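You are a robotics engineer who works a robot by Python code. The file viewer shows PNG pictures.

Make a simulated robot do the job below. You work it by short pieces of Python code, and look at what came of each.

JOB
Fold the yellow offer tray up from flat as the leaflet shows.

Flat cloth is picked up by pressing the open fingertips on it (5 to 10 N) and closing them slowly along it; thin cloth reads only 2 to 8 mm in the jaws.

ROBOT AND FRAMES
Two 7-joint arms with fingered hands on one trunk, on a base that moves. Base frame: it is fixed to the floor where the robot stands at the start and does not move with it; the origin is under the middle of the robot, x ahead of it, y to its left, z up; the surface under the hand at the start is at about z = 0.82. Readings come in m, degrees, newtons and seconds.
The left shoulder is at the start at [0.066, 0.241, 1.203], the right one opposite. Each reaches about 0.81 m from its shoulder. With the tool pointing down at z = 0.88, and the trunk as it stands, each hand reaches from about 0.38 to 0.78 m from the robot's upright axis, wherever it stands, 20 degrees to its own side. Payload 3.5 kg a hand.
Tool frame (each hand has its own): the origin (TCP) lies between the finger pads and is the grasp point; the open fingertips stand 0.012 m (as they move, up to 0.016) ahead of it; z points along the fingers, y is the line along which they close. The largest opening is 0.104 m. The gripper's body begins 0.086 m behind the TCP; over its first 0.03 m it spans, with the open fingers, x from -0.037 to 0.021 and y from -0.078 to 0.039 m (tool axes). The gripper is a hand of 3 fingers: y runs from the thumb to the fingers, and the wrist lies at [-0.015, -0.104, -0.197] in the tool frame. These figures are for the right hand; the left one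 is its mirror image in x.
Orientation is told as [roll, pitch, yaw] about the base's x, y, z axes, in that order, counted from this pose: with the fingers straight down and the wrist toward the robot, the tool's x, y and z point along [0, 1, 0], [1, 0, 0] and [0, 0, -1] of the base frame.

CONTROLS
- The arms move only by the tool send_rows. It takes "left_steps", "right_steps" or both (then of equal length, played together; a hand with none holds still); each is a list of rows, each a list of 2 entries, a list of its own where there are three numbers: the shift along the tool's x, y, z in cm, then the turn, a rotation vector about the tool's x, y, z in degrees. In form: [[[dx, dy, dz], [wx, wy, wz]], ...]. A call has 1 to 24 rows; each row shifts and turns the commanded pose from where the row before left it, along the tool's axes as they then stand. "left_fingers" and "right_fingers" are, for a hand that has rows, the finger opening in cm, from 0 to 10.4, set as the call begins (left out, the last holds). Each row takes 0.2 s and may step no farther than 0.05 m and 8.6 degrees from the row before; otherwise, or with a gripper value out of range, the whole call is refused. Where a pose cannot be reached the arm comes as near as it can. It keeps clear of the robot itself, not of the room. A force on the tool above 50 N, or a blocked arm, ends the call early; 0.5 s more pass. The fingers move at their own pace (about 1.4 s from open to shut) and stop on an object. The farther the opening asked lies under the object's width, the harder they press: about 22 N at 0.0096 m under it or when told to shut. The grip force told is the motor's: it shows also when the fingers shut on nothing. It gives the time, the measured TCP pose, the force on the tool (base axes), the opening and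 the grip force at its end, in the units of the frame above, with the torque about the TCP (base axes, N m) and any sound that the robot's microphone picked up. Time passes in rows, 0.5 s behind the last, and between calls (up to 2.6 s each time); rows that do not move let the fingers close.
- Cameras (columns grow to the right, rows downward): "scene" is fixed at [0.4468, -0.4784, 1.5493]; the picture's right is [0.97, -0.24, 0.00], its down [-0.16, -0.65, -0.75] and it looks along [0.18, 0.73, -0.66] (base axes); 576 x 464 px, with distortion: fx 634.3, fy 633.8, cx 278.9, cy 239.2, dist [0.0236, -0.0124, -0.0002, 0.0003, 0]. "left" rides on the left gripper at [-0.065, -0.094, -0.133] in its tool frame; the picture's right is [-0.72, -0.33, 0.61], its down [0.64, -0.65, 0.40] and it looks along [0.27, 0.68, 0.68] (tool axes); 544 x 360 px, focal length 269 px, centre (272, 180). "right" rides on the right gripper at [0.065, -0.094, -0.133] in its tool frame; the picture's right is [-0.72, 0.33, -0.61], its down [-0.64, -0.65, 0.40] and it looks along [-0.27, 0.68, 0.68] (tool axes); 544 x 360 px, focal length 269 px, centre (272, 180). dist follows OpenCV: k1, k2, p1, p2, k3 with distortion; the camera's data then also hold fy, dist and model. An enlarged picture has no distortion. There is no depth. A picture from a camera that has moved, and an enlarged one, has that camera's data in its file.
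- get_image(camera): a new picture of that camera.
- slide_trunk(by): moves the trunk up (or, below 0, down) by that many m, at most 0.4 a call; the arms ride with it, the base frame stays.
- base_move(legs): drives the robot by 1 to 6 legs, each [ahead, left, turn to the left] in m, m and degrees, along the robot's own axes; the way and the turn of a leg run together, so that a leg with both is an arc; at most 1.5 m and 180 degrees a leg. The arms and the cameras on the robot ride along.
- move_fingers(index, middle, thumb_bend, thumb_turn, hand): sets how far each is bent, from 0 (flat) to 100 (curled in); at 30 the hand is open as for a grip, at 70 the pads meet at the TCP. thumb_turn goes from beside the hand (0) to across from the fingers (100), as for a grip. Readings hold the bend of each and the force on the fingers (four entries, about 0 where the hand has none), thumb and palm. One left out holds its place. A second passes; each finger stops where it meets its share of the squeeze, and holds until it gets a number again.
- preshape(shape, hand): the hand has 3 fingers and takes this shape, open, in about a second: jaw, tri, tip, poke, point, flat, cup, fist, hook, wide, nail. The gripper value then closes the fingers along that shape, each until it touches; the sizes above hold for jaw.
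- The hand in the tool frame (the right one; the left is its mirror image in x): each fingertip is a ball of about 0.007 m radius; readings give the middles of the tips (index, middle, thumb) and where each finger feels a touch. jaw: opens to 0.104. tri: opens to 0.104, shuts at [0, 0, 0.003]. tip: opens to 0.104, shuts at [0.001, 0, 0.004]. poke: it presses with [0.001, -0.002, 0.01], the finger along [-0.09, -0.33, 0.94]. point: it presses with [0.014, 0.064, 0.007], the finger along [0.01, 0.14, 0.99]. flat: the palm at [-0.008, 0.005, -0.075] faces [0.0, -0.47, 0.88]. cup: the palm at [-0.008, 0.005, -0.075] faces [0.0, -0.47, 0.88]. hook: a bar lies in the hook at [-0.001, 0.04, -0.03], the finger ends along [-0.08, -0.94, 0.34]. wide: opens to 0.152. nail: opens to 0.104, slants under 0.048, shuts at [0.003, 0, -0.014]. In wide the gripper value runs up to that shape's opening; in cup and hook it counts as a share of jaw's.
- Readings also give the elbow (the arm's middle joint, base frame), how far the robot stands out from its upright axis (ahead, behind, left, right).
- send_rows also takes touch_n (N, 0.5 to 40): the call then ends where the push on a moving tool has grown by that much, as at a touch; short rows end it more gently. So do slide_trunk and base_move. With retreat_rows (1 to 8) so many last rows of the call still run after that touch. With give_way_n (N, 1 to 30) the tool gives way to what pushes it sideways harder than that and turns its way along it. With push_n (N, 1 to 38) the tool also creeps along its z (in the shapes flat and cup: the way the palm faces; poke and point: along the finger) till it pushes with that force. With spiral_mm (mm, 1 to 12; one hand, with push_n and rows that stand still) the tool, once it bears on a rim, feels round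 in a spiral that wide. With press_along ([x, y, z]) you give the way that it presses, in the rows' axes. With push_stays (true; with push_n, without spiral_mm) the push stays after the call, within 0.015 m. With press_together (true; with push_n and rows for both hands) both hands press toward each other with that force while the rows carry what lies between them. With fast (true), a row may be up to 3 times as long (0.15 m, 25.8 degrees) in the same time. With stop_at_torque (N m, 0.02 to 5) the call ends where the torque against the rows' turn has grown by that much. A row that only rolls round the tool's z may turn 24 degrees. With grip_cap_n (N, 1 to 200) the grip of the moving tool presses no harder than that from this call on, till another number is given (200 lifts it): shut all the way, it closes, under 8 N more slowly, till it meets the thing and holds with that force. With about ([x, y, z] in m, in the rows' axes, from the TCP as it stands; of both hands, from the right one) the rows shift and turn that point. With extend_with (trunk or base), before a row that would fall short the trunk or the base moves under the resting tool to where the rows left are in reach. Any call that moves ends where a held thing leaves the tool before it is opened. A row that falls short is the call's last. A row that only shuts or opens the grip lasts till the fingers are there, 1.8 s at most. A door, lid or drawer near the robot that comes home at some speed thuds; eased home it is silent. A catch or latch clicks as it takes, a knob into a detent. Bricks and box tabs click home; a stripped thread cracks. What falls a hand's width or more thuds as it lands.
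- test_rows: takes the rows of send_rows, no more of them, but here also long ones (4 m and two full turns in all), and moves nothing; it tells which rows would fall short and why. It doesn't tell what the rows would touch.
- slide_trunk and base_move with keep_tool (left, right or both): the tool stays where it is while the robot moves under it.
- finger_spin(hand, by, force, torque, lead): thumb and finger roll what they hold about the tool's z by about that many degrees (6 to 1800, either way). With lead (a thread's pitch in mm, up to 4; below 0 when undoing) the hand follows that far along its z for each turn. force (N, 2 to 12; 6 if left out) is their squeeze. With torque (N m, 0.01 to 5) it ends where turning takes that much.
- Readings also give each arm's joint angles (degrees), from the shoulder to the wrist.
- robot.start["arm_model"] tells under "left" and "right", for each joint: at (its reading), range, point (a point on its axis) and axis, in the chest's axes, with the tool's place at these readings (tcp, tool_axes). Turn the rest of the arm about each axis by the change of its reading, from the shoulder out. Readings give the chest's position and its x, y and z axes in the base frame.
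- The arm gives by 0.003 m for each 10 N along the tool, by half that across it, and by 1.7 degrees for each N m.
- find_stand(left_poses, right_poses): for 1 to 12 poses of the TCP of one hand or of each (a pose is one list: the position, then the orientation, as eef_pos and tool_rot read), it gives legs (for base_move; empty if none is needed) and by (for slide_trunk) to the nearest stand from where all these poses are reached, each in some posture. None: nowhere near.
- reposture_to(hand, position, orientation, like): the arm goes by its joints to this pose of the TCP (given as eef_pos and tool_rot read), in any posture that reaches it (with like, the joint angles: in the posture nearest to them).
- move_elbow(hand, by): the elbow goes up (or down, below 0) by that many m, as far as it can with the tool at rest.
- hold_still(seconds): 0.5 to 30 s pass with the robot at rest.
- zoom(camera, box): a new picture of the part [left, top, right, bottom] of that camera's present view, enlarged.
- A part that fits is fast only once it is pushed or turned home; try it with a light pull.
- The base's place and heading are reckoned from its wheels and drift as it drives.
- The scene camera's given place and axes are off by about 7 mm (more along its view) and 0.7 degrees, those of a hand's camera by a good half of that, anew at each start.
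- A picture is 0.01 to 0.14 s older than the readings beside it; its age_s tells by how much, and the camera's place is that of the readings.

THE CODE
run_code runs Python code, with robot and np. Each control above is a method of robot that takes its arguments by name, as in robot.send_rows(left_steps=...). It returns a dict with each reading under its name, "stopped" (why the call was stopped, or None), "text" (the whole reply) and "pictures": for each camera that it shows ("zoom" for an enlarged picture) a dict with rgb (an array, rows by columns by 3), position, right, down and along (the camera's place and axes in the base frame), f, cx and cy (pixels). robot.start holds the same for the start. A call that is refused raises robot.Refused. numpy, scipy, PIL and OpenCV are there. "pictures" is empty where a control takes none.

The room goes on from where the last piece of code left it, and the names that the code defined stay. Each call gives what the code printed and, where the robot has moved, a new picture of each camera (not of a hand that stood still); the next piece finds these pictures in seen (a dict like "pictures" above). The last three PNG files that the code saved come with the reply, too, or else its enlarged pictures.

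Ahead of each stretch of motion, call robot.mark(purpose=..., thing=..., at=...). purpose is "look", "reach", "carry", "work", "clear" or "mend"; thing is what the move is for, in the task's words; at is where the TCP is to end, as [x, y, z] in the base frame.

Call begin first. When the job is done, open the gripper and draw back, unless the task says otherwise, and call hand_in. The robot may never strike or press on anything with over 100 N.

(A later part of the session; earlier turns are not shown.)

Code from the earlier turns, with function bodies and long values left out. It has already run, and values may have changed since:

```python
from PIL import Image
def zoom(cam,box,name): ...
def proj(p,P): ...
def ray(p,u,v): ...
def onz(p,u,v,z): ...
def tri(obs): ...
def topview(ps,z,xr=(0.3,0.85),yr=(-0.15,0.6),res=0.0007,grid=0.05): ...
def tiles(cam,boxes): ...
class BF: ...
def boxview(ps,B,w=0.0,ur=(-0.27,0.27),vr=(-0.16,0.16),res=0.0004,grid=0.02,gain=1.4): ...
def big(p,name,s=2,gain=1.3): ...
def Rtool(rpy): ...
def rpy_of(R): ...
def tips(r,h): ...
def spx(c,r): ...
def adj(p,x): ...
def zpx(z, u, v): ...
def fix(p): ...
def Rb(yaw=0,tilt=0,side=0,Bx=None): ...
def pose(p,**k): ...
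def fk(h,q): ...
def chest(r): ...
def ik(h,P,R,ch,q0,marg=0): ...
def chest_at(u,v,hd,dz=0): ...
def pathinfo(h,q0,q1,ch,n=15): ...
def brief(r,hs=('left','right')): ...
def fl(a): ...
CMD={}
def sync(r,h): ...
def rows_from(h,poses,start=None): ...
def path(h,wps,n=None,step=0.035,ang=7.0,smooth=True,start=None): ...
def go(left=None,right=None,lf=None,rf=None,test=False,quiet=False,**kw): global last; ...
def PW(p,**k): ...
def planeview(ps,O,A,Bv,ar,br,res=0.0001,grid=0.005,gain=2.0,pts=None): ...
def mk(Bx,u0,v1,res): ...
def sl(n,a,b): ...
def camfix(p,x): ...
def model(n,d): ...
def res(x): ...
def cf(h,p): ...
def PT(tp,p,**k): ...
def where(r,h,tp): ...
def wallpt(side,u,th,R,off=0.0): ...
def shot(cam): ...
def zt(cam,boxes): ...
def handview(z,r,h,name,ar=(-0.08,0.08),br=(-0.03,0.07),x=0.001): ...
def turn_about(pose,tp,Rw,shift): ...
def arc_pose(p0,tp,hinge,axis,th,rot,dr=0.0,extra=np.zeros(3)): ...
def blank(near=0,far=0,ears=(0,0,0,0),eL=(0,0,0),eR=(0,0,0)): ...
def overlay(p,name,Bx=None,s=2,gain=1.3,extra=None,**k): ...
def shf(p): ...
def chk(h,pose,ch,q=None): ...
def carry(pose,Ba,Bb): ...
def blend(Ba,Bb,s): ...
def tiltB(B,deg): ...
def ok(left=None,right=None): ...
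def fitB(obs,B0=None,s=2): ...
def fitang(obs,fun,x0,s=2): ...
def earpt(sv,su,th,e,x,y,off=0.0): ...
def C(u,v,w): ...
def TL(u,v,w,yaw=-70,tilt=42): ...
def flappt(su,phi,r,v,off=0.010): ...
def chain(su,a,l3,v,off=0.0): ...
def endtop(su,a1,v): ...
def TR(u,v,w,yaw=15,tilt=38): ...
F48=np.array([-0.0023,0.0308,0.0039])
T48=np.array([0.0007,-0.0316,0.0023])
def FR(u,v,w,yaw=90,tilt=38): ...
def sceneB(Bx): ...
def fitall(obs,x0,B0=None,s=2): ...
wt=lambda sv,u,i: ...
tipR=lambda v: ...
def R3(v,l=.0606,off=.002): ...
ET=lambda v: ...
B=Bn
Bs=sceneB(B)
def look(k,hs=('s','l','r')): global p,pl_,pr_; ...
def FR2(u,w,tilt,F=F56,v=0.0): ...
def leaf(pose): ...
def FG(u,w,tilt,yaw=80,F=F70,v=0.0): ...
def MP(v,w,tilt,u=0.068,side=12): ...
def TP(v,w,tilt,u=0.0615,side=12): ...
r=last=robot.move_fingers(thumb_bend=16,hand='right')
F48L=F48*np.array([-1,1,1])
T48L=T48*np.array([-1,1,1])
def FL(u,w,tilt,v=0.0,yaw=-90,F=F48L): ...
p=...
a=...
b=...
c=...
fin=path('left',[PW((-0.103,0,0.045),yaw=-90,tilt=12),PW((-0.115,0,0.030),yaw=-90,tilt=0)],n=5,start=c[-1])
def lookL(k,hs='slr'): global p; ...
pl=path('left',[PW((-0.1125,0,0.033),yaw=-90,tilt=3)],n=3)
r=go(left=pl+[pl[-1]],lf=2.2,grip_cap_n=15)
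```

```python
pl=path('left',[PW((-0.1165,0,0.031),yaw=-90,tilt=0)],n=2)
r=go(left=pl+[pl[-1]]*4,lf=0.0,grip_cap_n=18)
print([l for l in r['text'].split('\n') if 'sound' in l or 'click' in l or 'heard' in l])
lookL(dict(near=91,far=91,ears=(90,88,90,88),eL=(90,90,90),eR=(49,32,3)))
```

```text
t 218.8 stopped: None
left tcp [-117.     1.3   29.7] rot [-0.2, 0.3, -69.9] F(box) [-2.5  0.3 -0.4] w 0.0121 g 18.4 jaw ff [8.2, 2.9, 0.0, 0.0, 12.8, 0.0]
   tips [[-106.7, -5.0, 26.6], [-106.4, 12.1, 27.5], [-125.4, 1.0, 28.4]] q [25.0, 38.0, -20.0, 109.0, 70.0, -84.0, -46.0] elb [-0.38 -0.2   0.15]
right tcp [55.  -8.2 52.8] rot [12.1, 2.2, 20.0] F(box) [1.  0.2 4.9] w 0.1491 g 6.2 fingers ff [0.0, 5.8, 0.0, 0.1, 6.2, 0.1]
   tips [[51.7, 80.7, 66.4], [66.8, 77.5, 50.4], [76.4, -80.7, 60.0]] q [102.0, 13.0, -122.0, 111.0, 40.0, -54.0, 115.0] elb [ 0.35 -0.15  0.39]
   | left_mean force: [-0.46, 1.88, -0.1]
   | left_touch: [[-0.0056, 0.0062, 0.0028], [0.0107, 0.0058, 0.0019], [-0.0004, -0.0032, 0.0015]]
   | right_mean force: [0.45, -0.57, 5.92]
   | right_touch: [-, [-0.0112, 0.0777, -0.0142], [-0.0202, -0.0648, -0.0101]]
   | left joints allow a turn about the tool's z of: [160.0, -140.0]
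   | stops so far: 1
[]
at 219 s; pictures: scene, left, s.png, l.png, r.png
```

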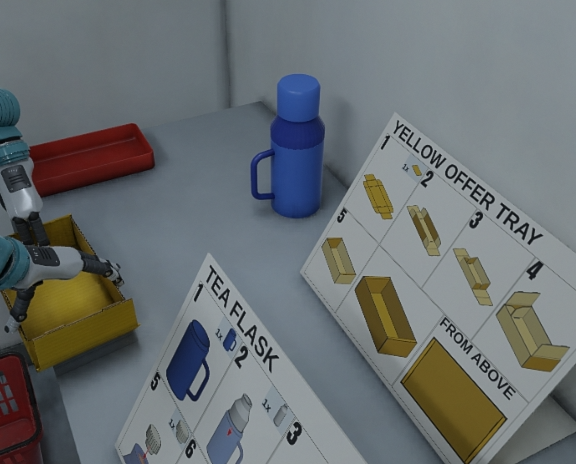

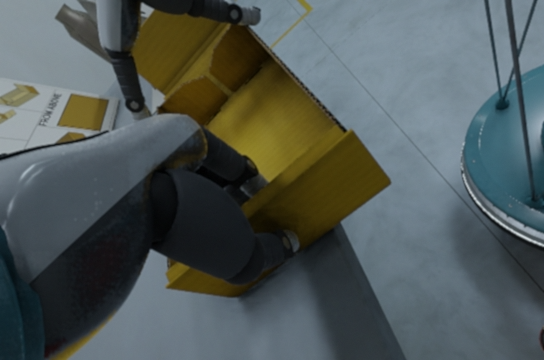

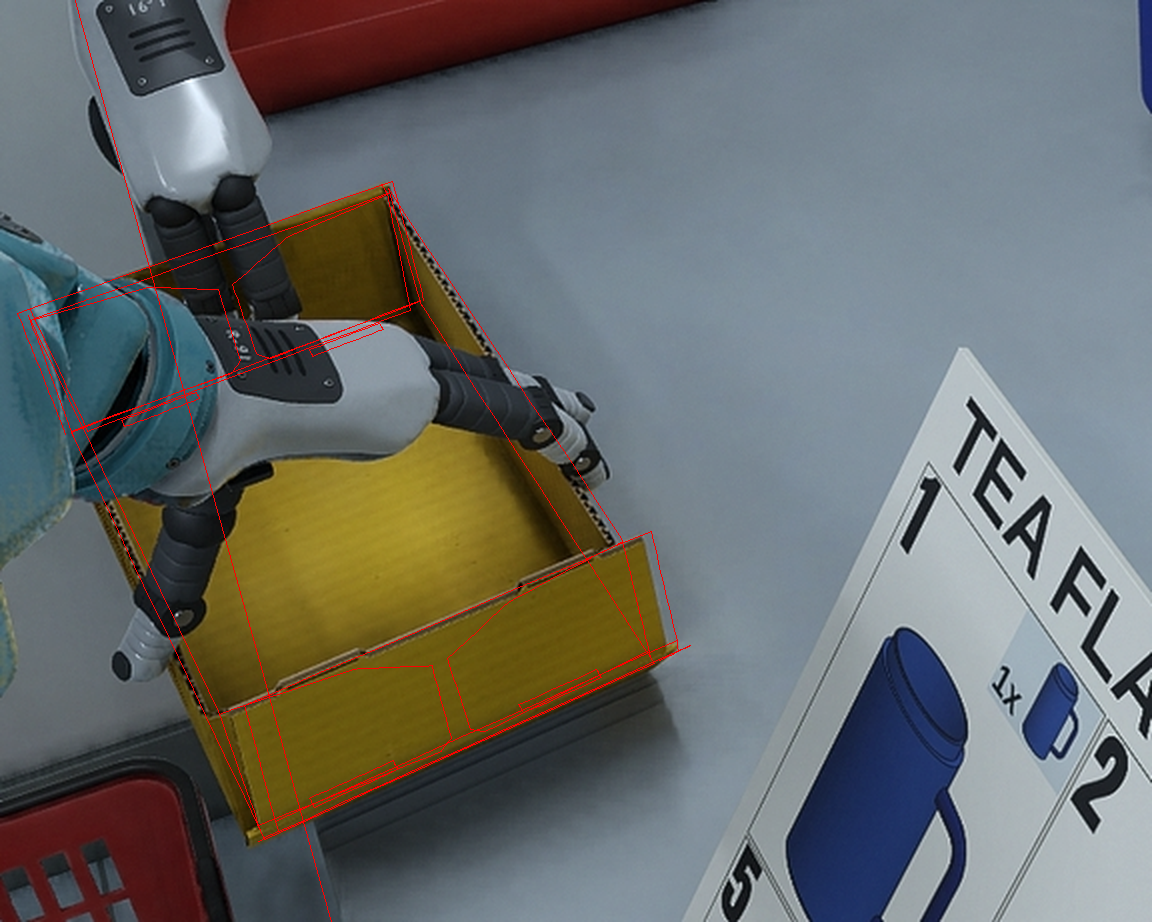

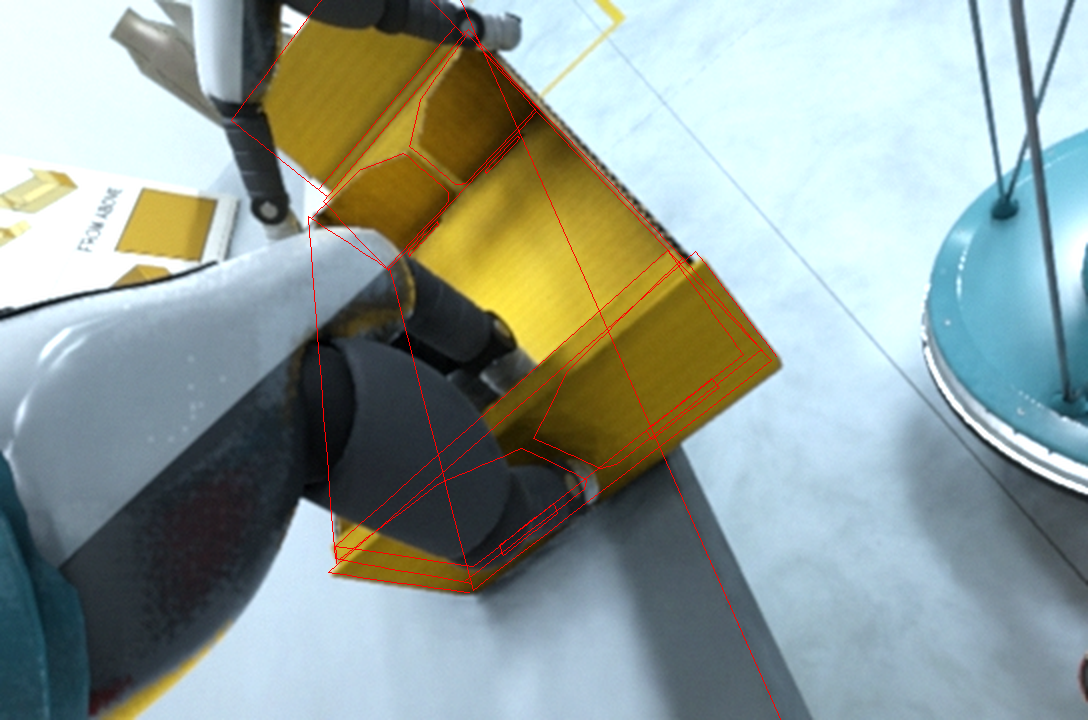

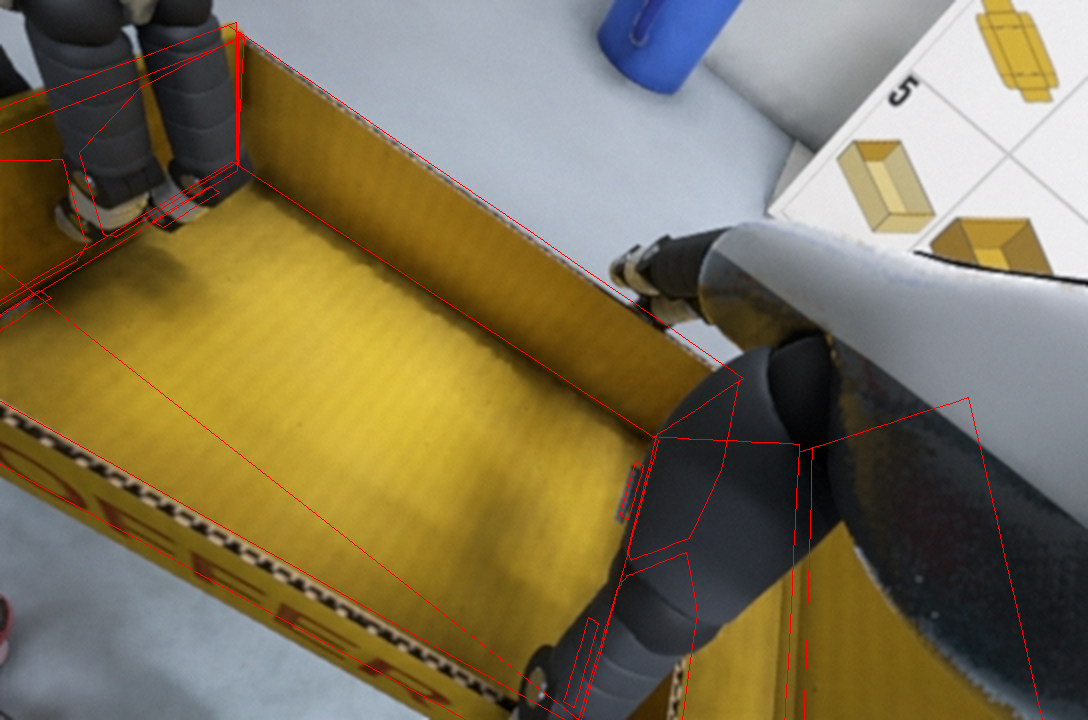

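```python
print(r['text'][-600:])
def zs(cam,box,name,gain=2.2):
    z=cf(cam,robot.zoom(camera=cam,box=box)['pictures']['zoom'])
    Image.fromarray(np.clip(z['rgb']*gain,0,255).astype(np.uint8)).resize((z['rgb'].shape[1]*2,z['rgb'].shape[0]*2),Image.LANCZOS).save(name); return z
z1=zs('right',[0,80,150,180],'z1.png',3.0)
z2=zs('left',[310,105,400,195],'z2.png',2.2)
z3=zs('scene',[50,205,100,255],'z3.png',2.2)
```

```text
9, 0.0883, -0.0159], [-0.0112, 0.0858, -0.0033], [-0.0201, -0.0727, -0.0088]]
right_touch: [-, [-0.0112, 0.0777, -0.0142], [-0.0202, -0.0648, -0.0101]]
right_joint angles: [102.3, 13.2, -122.3, 110.8, 39.6, -54.0, 115.2]
right_elbow: [0.2609, -0.0986, 1.2135]
left joints allow a turn about the tool's z of: [160.0, -140.0]
trunk travel left (down, up): [-0.3, 0.454]
robot x, y, heading: [-0.138, 0.1344, 8.0]
stands out: [0.54, 0.24, 0.492, 0.351]
chest position: [-0.0935, 0.1396, 1.2065]
chest axes: [[0.9822, 0.1391, -0.1266], [-0.1402, 0.9901, -0.0002], [0.1253, 0.0179, 0.992]]
stops so far: 1
at 219 s; pictures: z1.png, z2.png, z3.png
```

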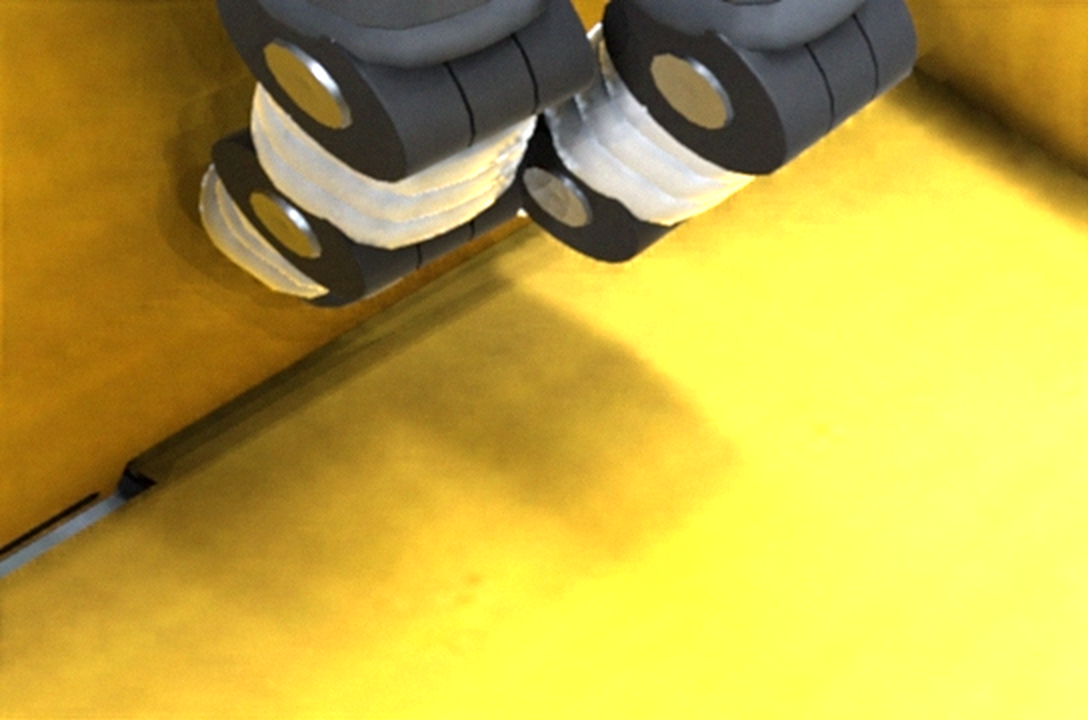

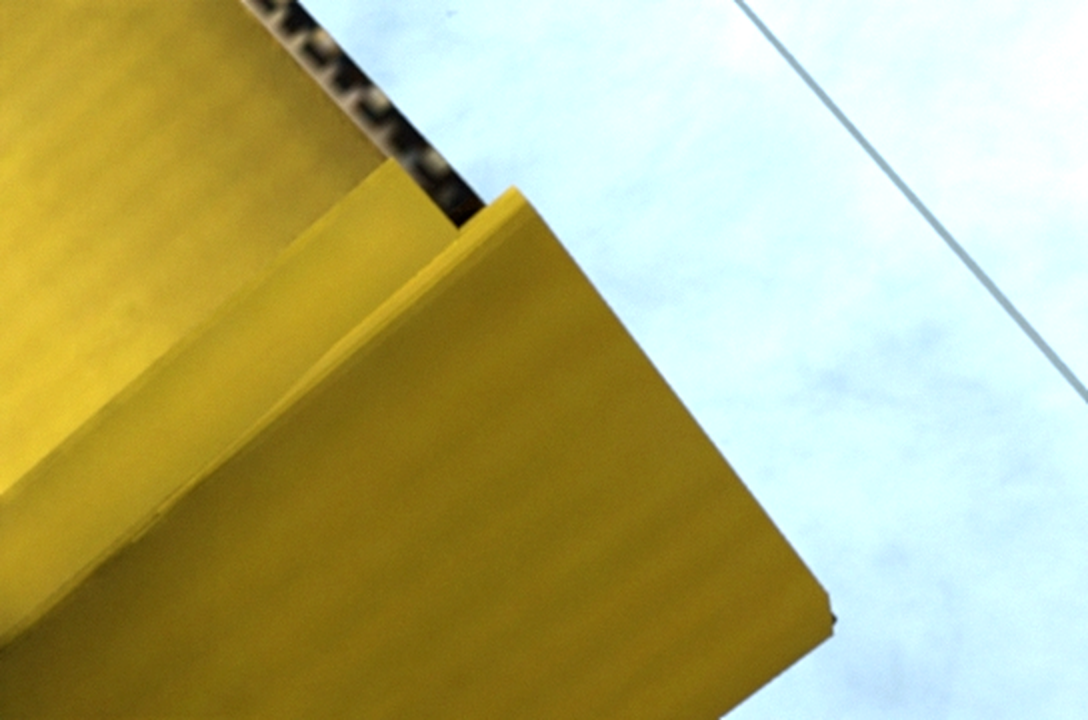

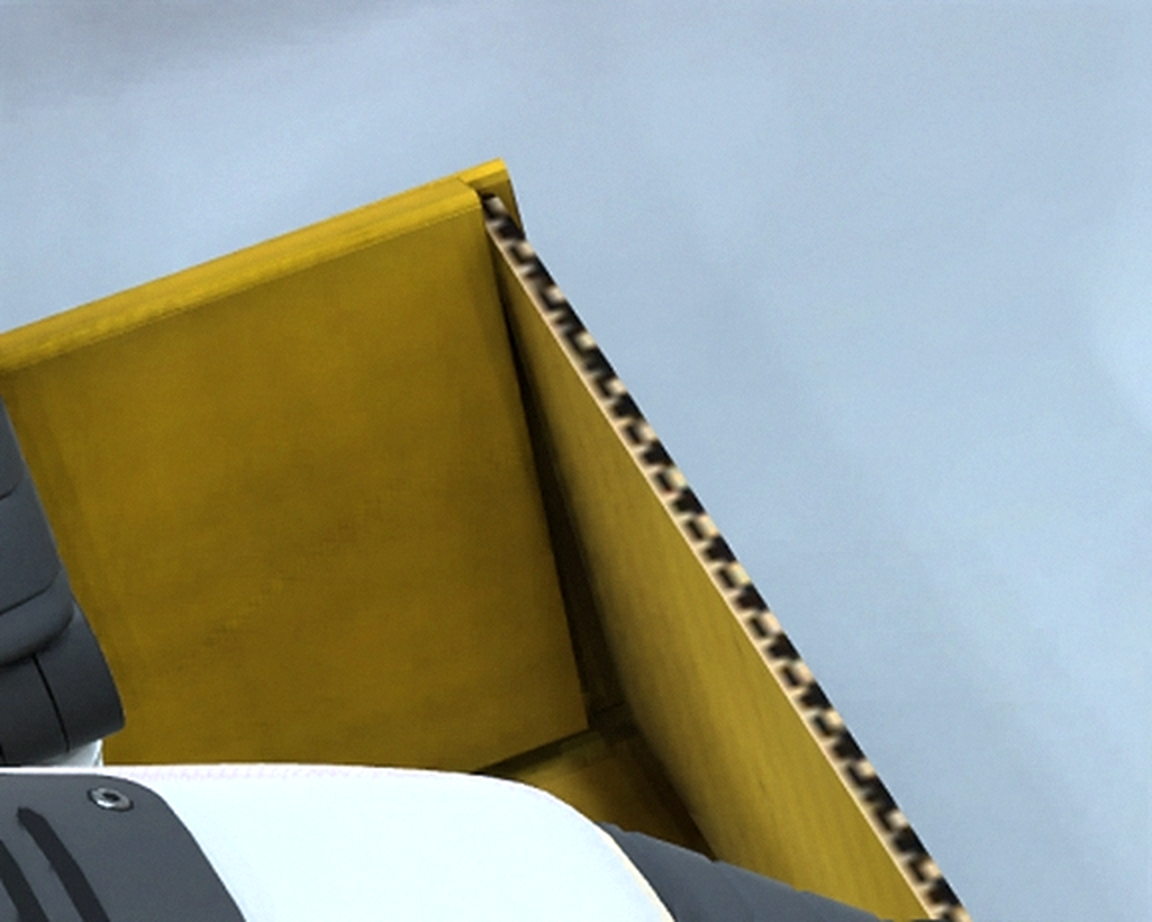

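```python
sync(last,'left'); P0,R0_=CMD['left']; c0=B.B(P0)
pl=path('left',[PW(c0,yaw=-90,tilt=-9)],n=4)
robot.mark(purpose='work',thing='press the left tabs into their slots',at=[float(x) for x in P0])
r=go(left=[CMD['left']]*2+pl+[pl[-1]]*2,lf=0.0,grip_cap_n=200,push_n=20)
print([l for l in r['text'].split('\n') if 'sound' in l or 'click' in l or 'heard' in l])
z1=zs('right',[0,80,150,180],'z1.png',3.0)
z2=zs('left',[310,105,420,215],'z2.png',2.2)
z3=zs('scene',[50,205,100,255],'z3.png',2.2)
```

```text
t 220.6 stopped: None
left tcp [-116.1    0.6   26.9] rot [0.7, 8.5, -69.8] F(box) [-2.  -2.9 20.8] w 0.0114 g 21.8 jaw ff [14.2, 5.3, 0.0, 0.0, 21.4, 0.0]
   tips [[-107.5, -4.7, 23.8], [-107.1, 10.5, 24.5], [-125.9, 0.3, 25.5]] q [29.0, 36.0, -26.0, 110.0, 63.0, -89.0, -40.0] elb [-0.37 -0.18  0.16]
right tcp [55.1 -8.7 52.9] rot [12.1, 2.1, 20.0] F(box) [-0.6  2.5  3.8] w 0.149 g 5.8 fingers ff [0.0, 6.6, 0.0, 0.0, 5.2, 0.0]
   tips [[51.8, 80.2, 66.6], [66.8, 77.1, 50.6], [76.4, -81.2, 60.0]] q [102.0, 13.0, -122.0, 111.0, 40.0, -54.0, 115.0] elb [ 0.35 -0.15  0.39]
   | left_mean force: [-3.51, 1.1, 20.51]
   | left_touch: [[-0.0049, 0.0056, 0.0036], [0.0101, 0.0049, 0.0017], [-0.0009, -0.0054, 0.0003]]
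   | right_mean force: [1.67, 1.01, 5.27]
   | right_touch: [-, [-0.011, 0.078, -0.0135], [-0.0199, -0.0646, -0.0097]]
   | left joints allow a turn about the tool's z of: [170.0, -130.0]
   | stops so far: 1
[]
at 221 s; pictures: scene, left, z1.png, z2.png, z3.png
```

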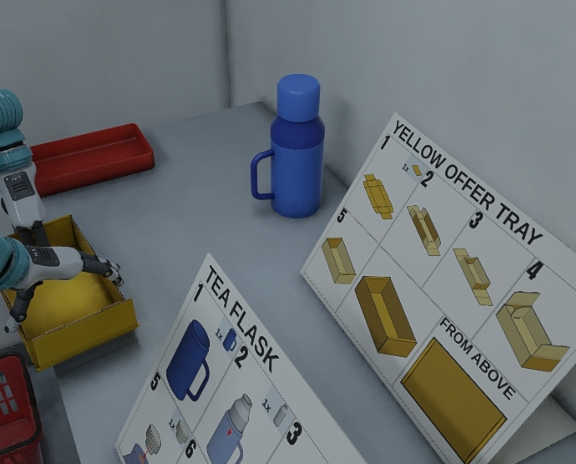

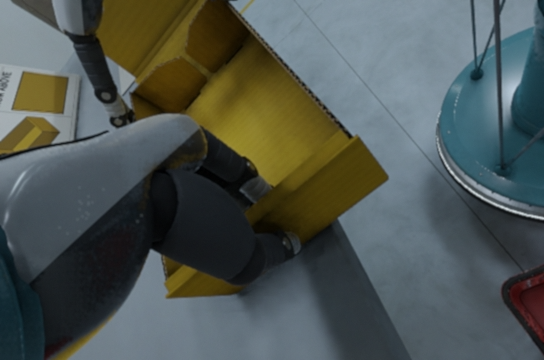

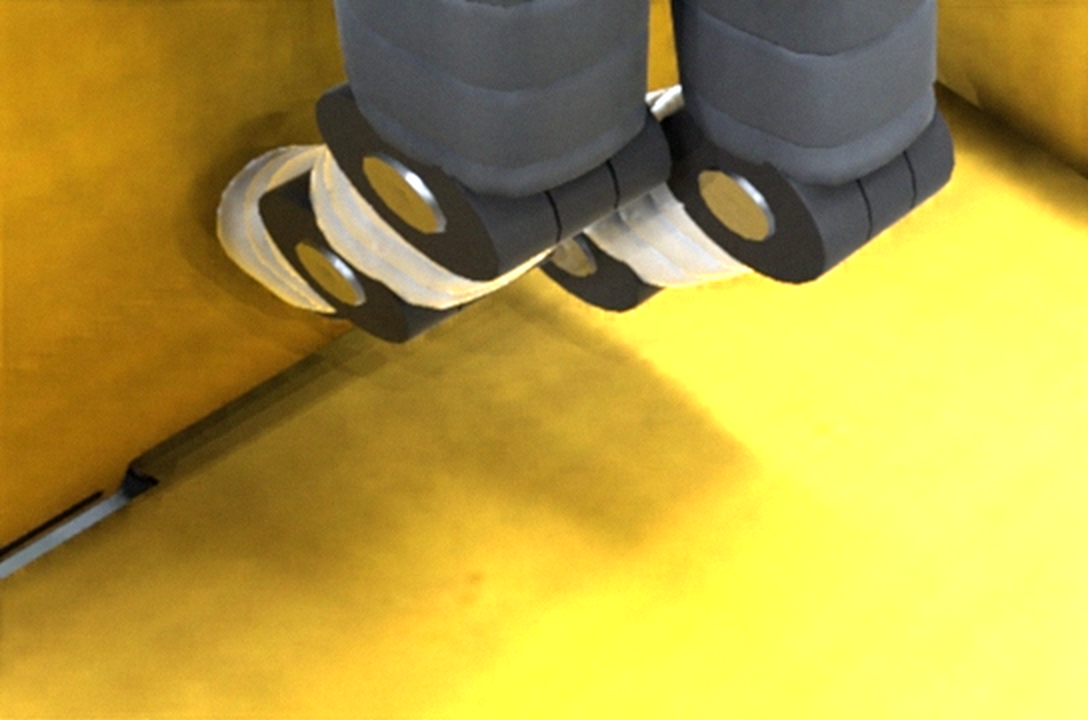

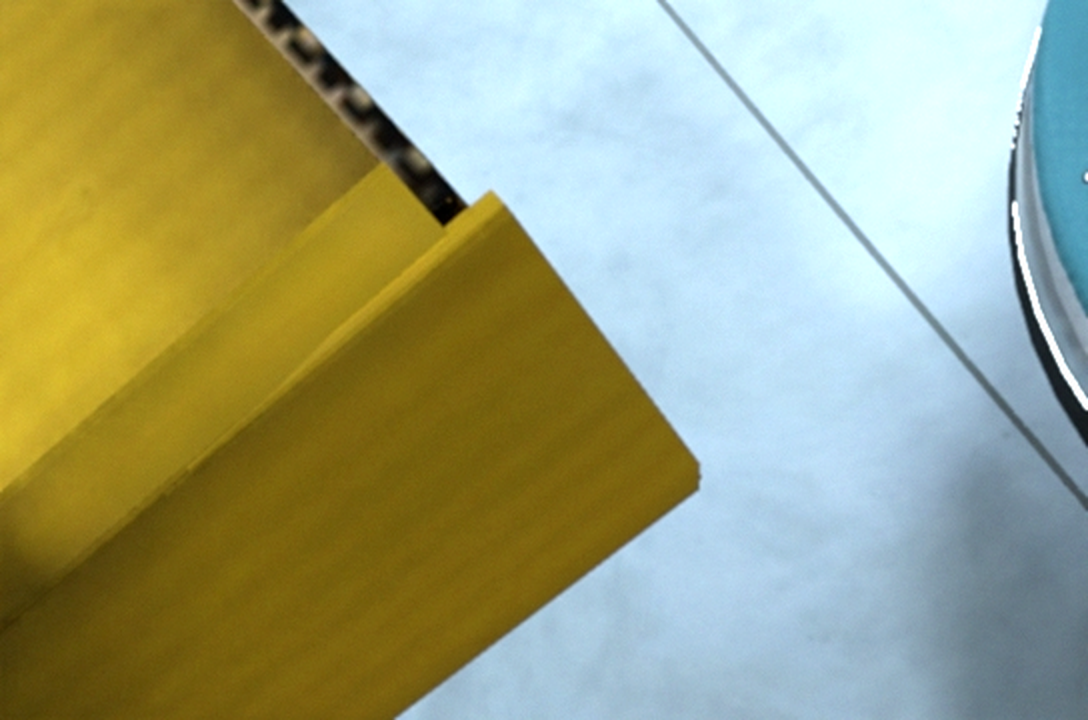

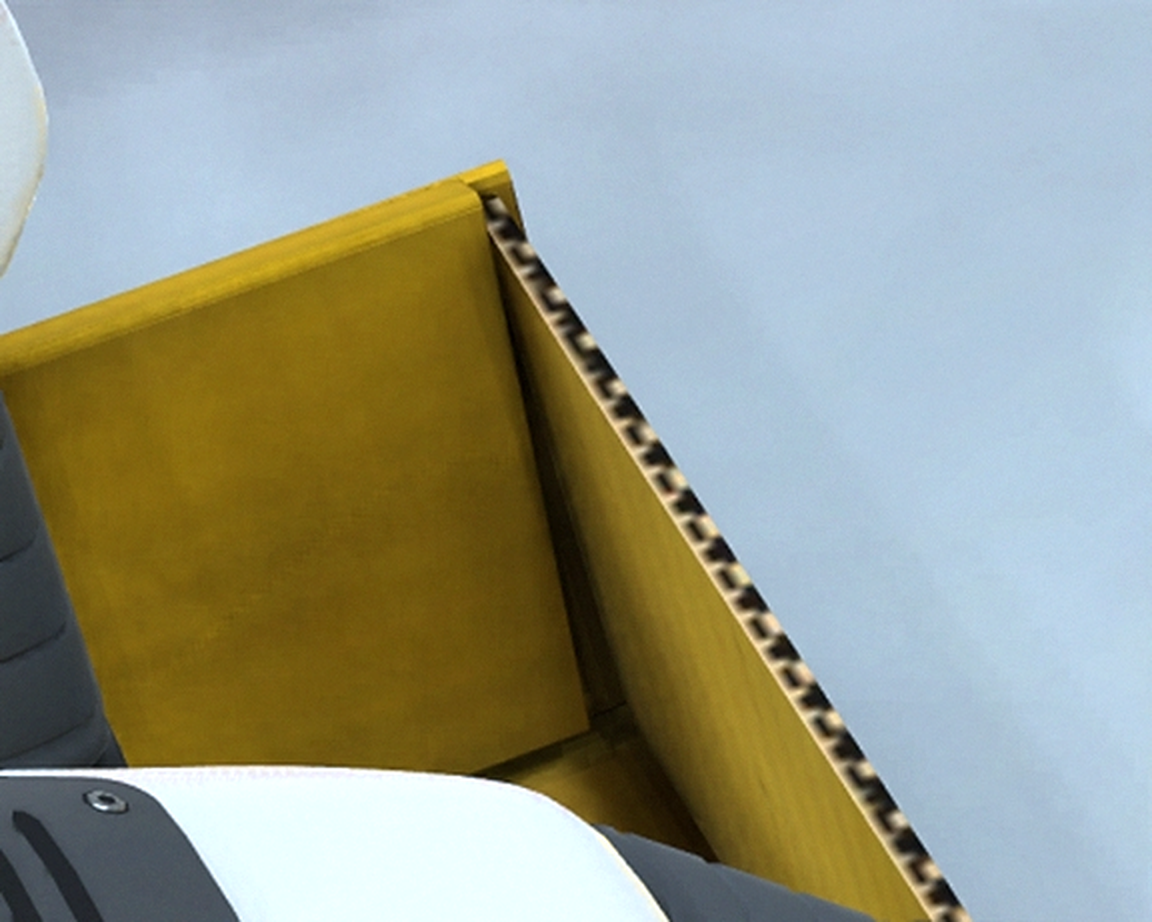

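```python
z4=zs('right',[80,0,160,55],'z1.png',2.2)
print('left cam inner near corner', np.round(B.B(onz(z2,384/2-.5,163/2-.5,0.8227+0.066))*1000,1), 'end wall top corner',np.round(B.B(onz(z2,495/2-.5,192/2-.5,0.8227+0.065))*1000,1),'bottom corner',np.round(B.B(onz(z2,699/2-.5,489/2-.5,0.8227-0.001))*1000,1))
print('scene inner far corner', np.round(Bs.B(onz(z3,482/2-.5,200/2-.5,0.8227+0.066))*1000,1),'inner wall bottom corner',np.round(Bs.B(onz(z3,586/2-.5,730/2-.5,0.8227+0.003))*1000,1))
PK=np.array([0.001,-0.002,0.003])
def RP(u,v,w,yaw=90,tilt=20,side=22): return PT(PK,(u,v,w),yaw=yaw,tilt=tilt,side=side)
def handpts(h,pose,fy=0.012):
    sx=1 if h=='right' else -1; pts=[]
    for x in(0.006,-0.011):
        for y,z_ in((fy,.004),(fy+.014,-.005),(fy+.030,-.028),(.04,-.05),(.035,-.072)): pts.append((sx*x,y,z_,.010))
    for y,z_,r_ in((-fy,.003,.009),(-fy-.015,-.015,.011),(-.04,-.05,.015),(-.04,-.07,.018)): pts.append((0,y,z_,r_))
    for y,z_ in((.02,-.085),(-.01,-.10),(-.04,-.115)): pts.append((-sx*.005,y,z_,.028))
    pts+=[(-sx*.012,-.07,-.145,.042),(-sx*.015,-.104,-.197,.052),(sx*.065,-.094,-.133,.025)]
    pts=np.array(pts); return pose[0]+pts[:,:3]@pose[1].T,pts[:,3]
def gap(pL,pR,fl=0.01,fr=0.02):
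    a,ra=handpts('left',pL,fl); b,rb=handpts('right',pR,fr)
    d=np.linalg.norm(a[:,None]-b[None],axis=2)-ra[:,None]-rb[None]; return round(d.min()*1000)
Lp=PW((-0.1161,0.0006,0.029),yaw=-90,tilt=4)
for v in(0.045,0.055):
    for sd in(15,22,30): print(v,sd,gap(Lp,RP(-0.111,v,0.074,side=sd)),gap(Lp,RP(-0.111,v,0.10,side=sd)))
```

```text
left cam inner near corner [-114.9  -69.3   66. ] end wall top corner [-122.2  -73.4   65. ] bottom corner [-122.3  -72.    -1. ]
scene inner far corner [-109.2   67.    66. ] inner wall bottom corner [-110.1   63.9    3. ]
0.045 15 8 0
0.045 22 12 1
0.045 30 14 1
0.055 15 17 10
0.055 22 21 11
0.055 30 22 10
at 221 s; pictures: z1.png
```

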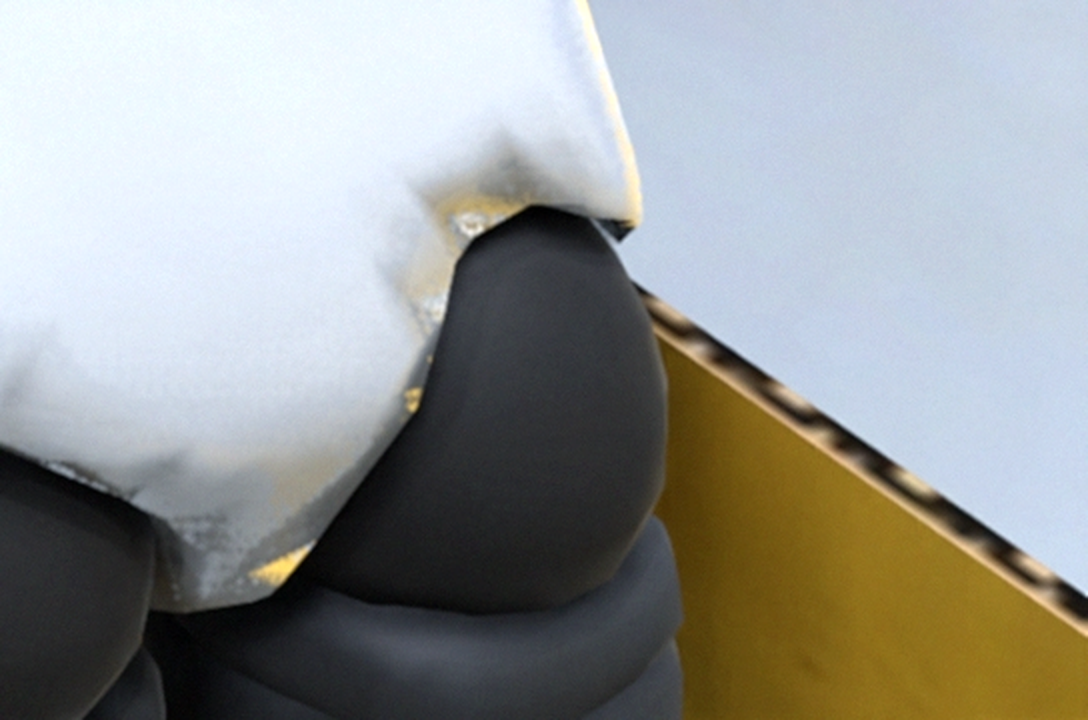

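```python
import inspect
print(PK,F48,T48)
print(last['text'] if isinstance(last,dict) and 'text' in last else last.keys())
r=robot.get_image(camera='scene')
from PIL import Image
Image.fromarray(r['pictures']['scene']['rgb']).resize((1152,928)).save('s.png')
```

```text
[ 0.001 -0.002  0.003] [-0.0023  0.0308  0.0039] [ 0.0007 -0.0316  0.0023]
t: 220.6
left_eef_pos: [0.245, 0.3879, 0.8496]
left_tool_rot: [0.7, 8.5, -69.8]
left_contact_force: [-3.4, 0.9, 20.8]
left_mean force: [-3.51, 1.1, 20.51]
left_wrist_torque: [-0.06, 0.0, 0.0]
left_gripper_width: 0.0114
left_grasp_force: 21.8
left_shape: jaw
left_bend: [70.0, 70.0, 66.0, 100.0]
left_finger forces: [14.2, 5.3, 0.0, 0.0, 21.4, 0.0]
left_fingertips: [[-0.0053, 0.0089, 0.0017], [0.0099, 0.0092, 0.0012], [-0.0003, -0.0095, 0.0028]]
left_touch: [[-0.0049, 0.0056, 0.0036], [0.0101, 0.0049, 0.0017], [-0.0009, -0.0054, 0.0003]]
left_joint angles: [29.4, 36.2, -25.8, 110.2, 63.2, -88.8, -40.1]
left_elbow: [-0.0155, 0.5646, 0.9806]
right_eef_pos: [0.2951, 0.224, 0.8756]
right_tool_rot: [12.1, 2.1, 20.0]
right_contact_force: [2.2, 1.4, 3.8]
right_mean force: [1.67, 1.01, 5.27]
right_wrist_torque: [-0.06, 0.06, 0.01]
right_gripper_width: 0.149
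right_grasp_force: 5.8
right_shape: fingers
right_bend: [6.0, 14.0, 13.0, 100.0]
right_finger forces: [0.0, 6.6, 0.0, 0.0, 5.2, 0.0]
right_fingertips: [[0.0069, 0.0883, -0.0159], [-0.0112, 0.0858, -0.0033], [-0.0201, -0.0727, -0.0088]]
right_touch: [-, [-0.011, 0.078, -0.0135], [-0.0199, -0.0646, -0.0097]]
right_joint angles: [102.3, 13.2, -122.3, 110.6, 39.6, -53.9, 115.1]
right_elbow: [0.2609, -0.0986, 1.2135]
left joints allow a turn about the tool's z of: [170.0, -130.0]
trunk travel left (down, up): [-0.3, 0.454]
robot x, y, heading: [-0.138, 0.1344, 8.0]
stands out: [0.54, 0.24, 0.484, 0.351]
chest position: [-0.0955, 0.1407, 1.2062]
chest axes: [[0.9823, 0.1391, -0.1254], [-0.1402, 0.9901, 0.0004], [0.1242, 0.0172, 0.9921]]
stops so far: 1
at 221 s; pictures: s.png
```

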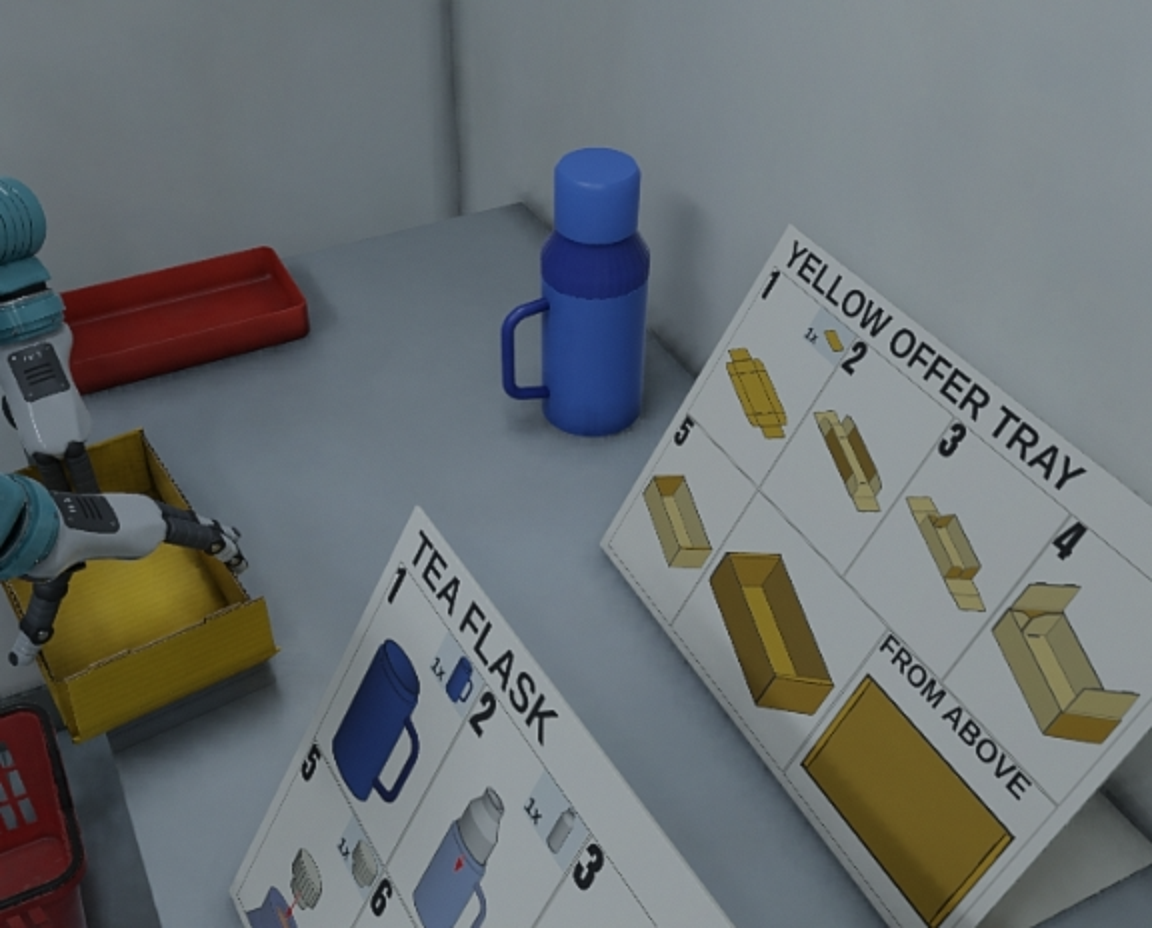

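```python
z1=zs('scene',[0,190,170,380],'a.png',1.8)
z2=zs('left',[0,0,544,360],'b.png',1.8)
z3=zs('right',[0,0,544,360],'c.png',1.8)
for h in('left','right'): print(h,np.round(B.B(CMD[h][0])*1000,1))
```

```text
left [-116.1    0.6   26.9]
right [ 55.4 -10.   50.7]
at 221 s; pictures: a.png, b.png, c.png
```

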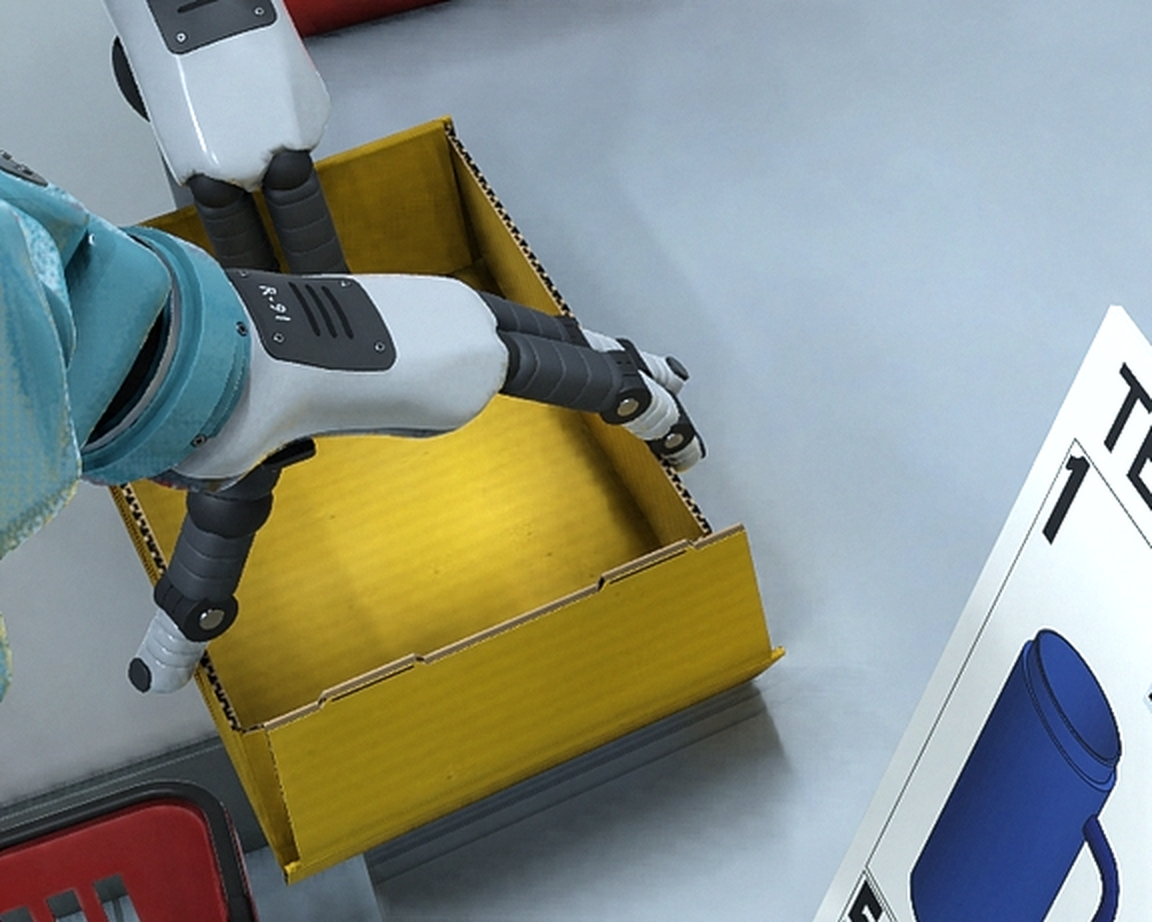

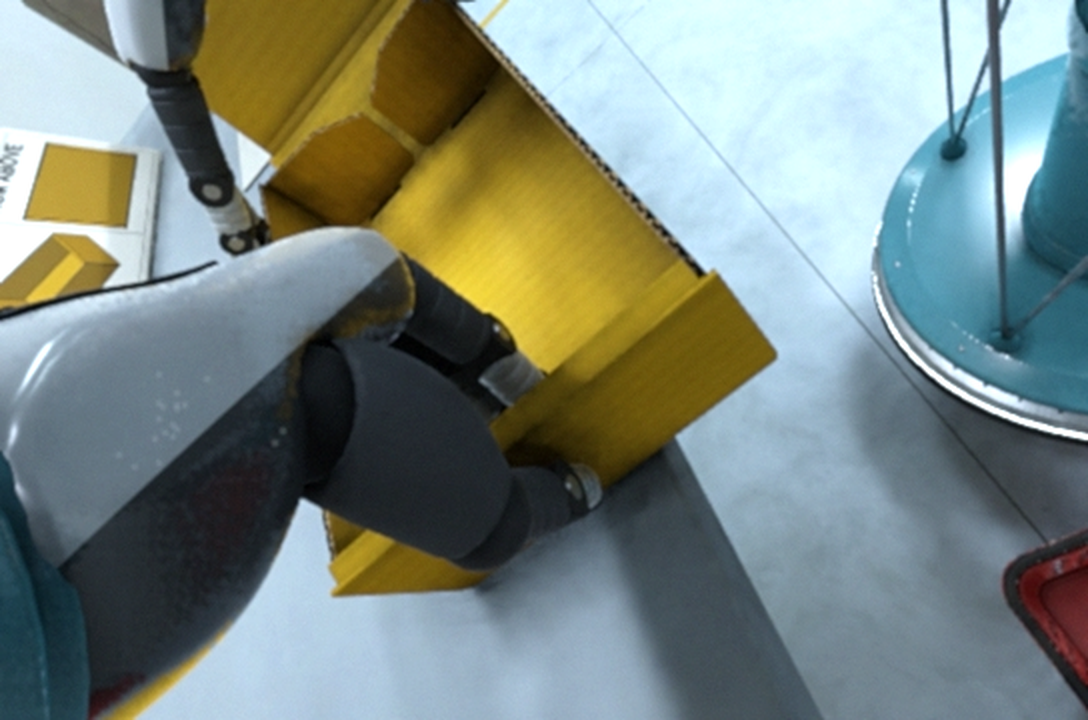

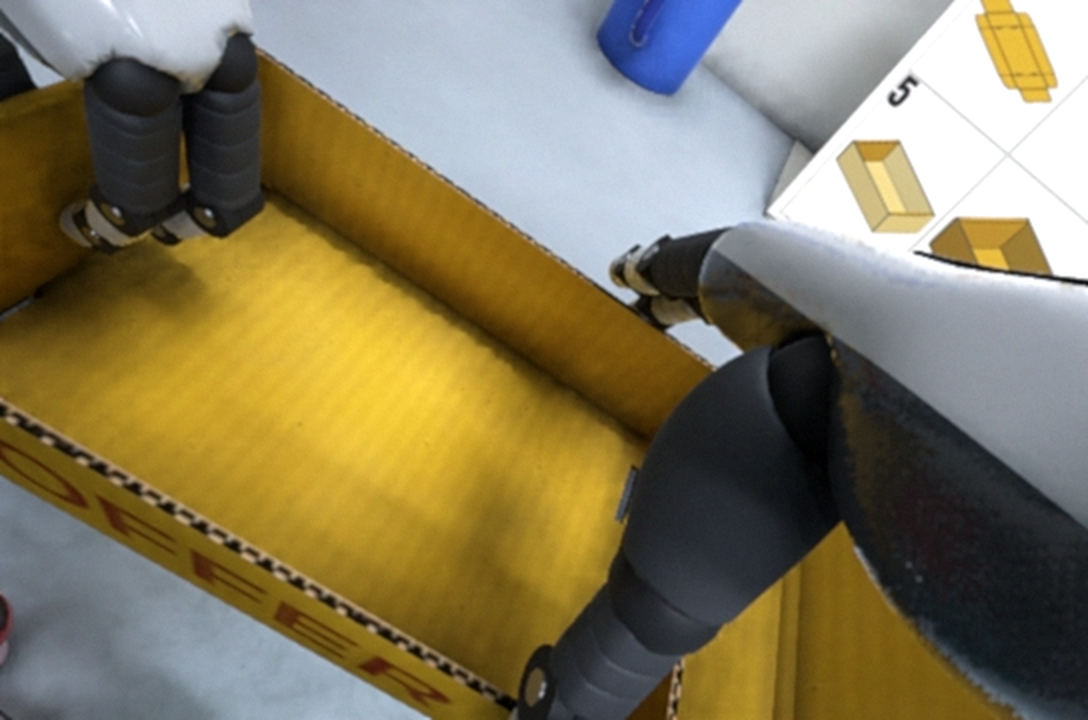

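```python
z1=zs('right',[0,110,90,170],'a.png',3.0)
z2=zs('right',[80,70,170,130],'b.png',3.5)
z3=zs('scene',[20,200,96,262],'c.png',2.5)
```

```text
at 221 s; pictures: a.png, b.png, c.png
```

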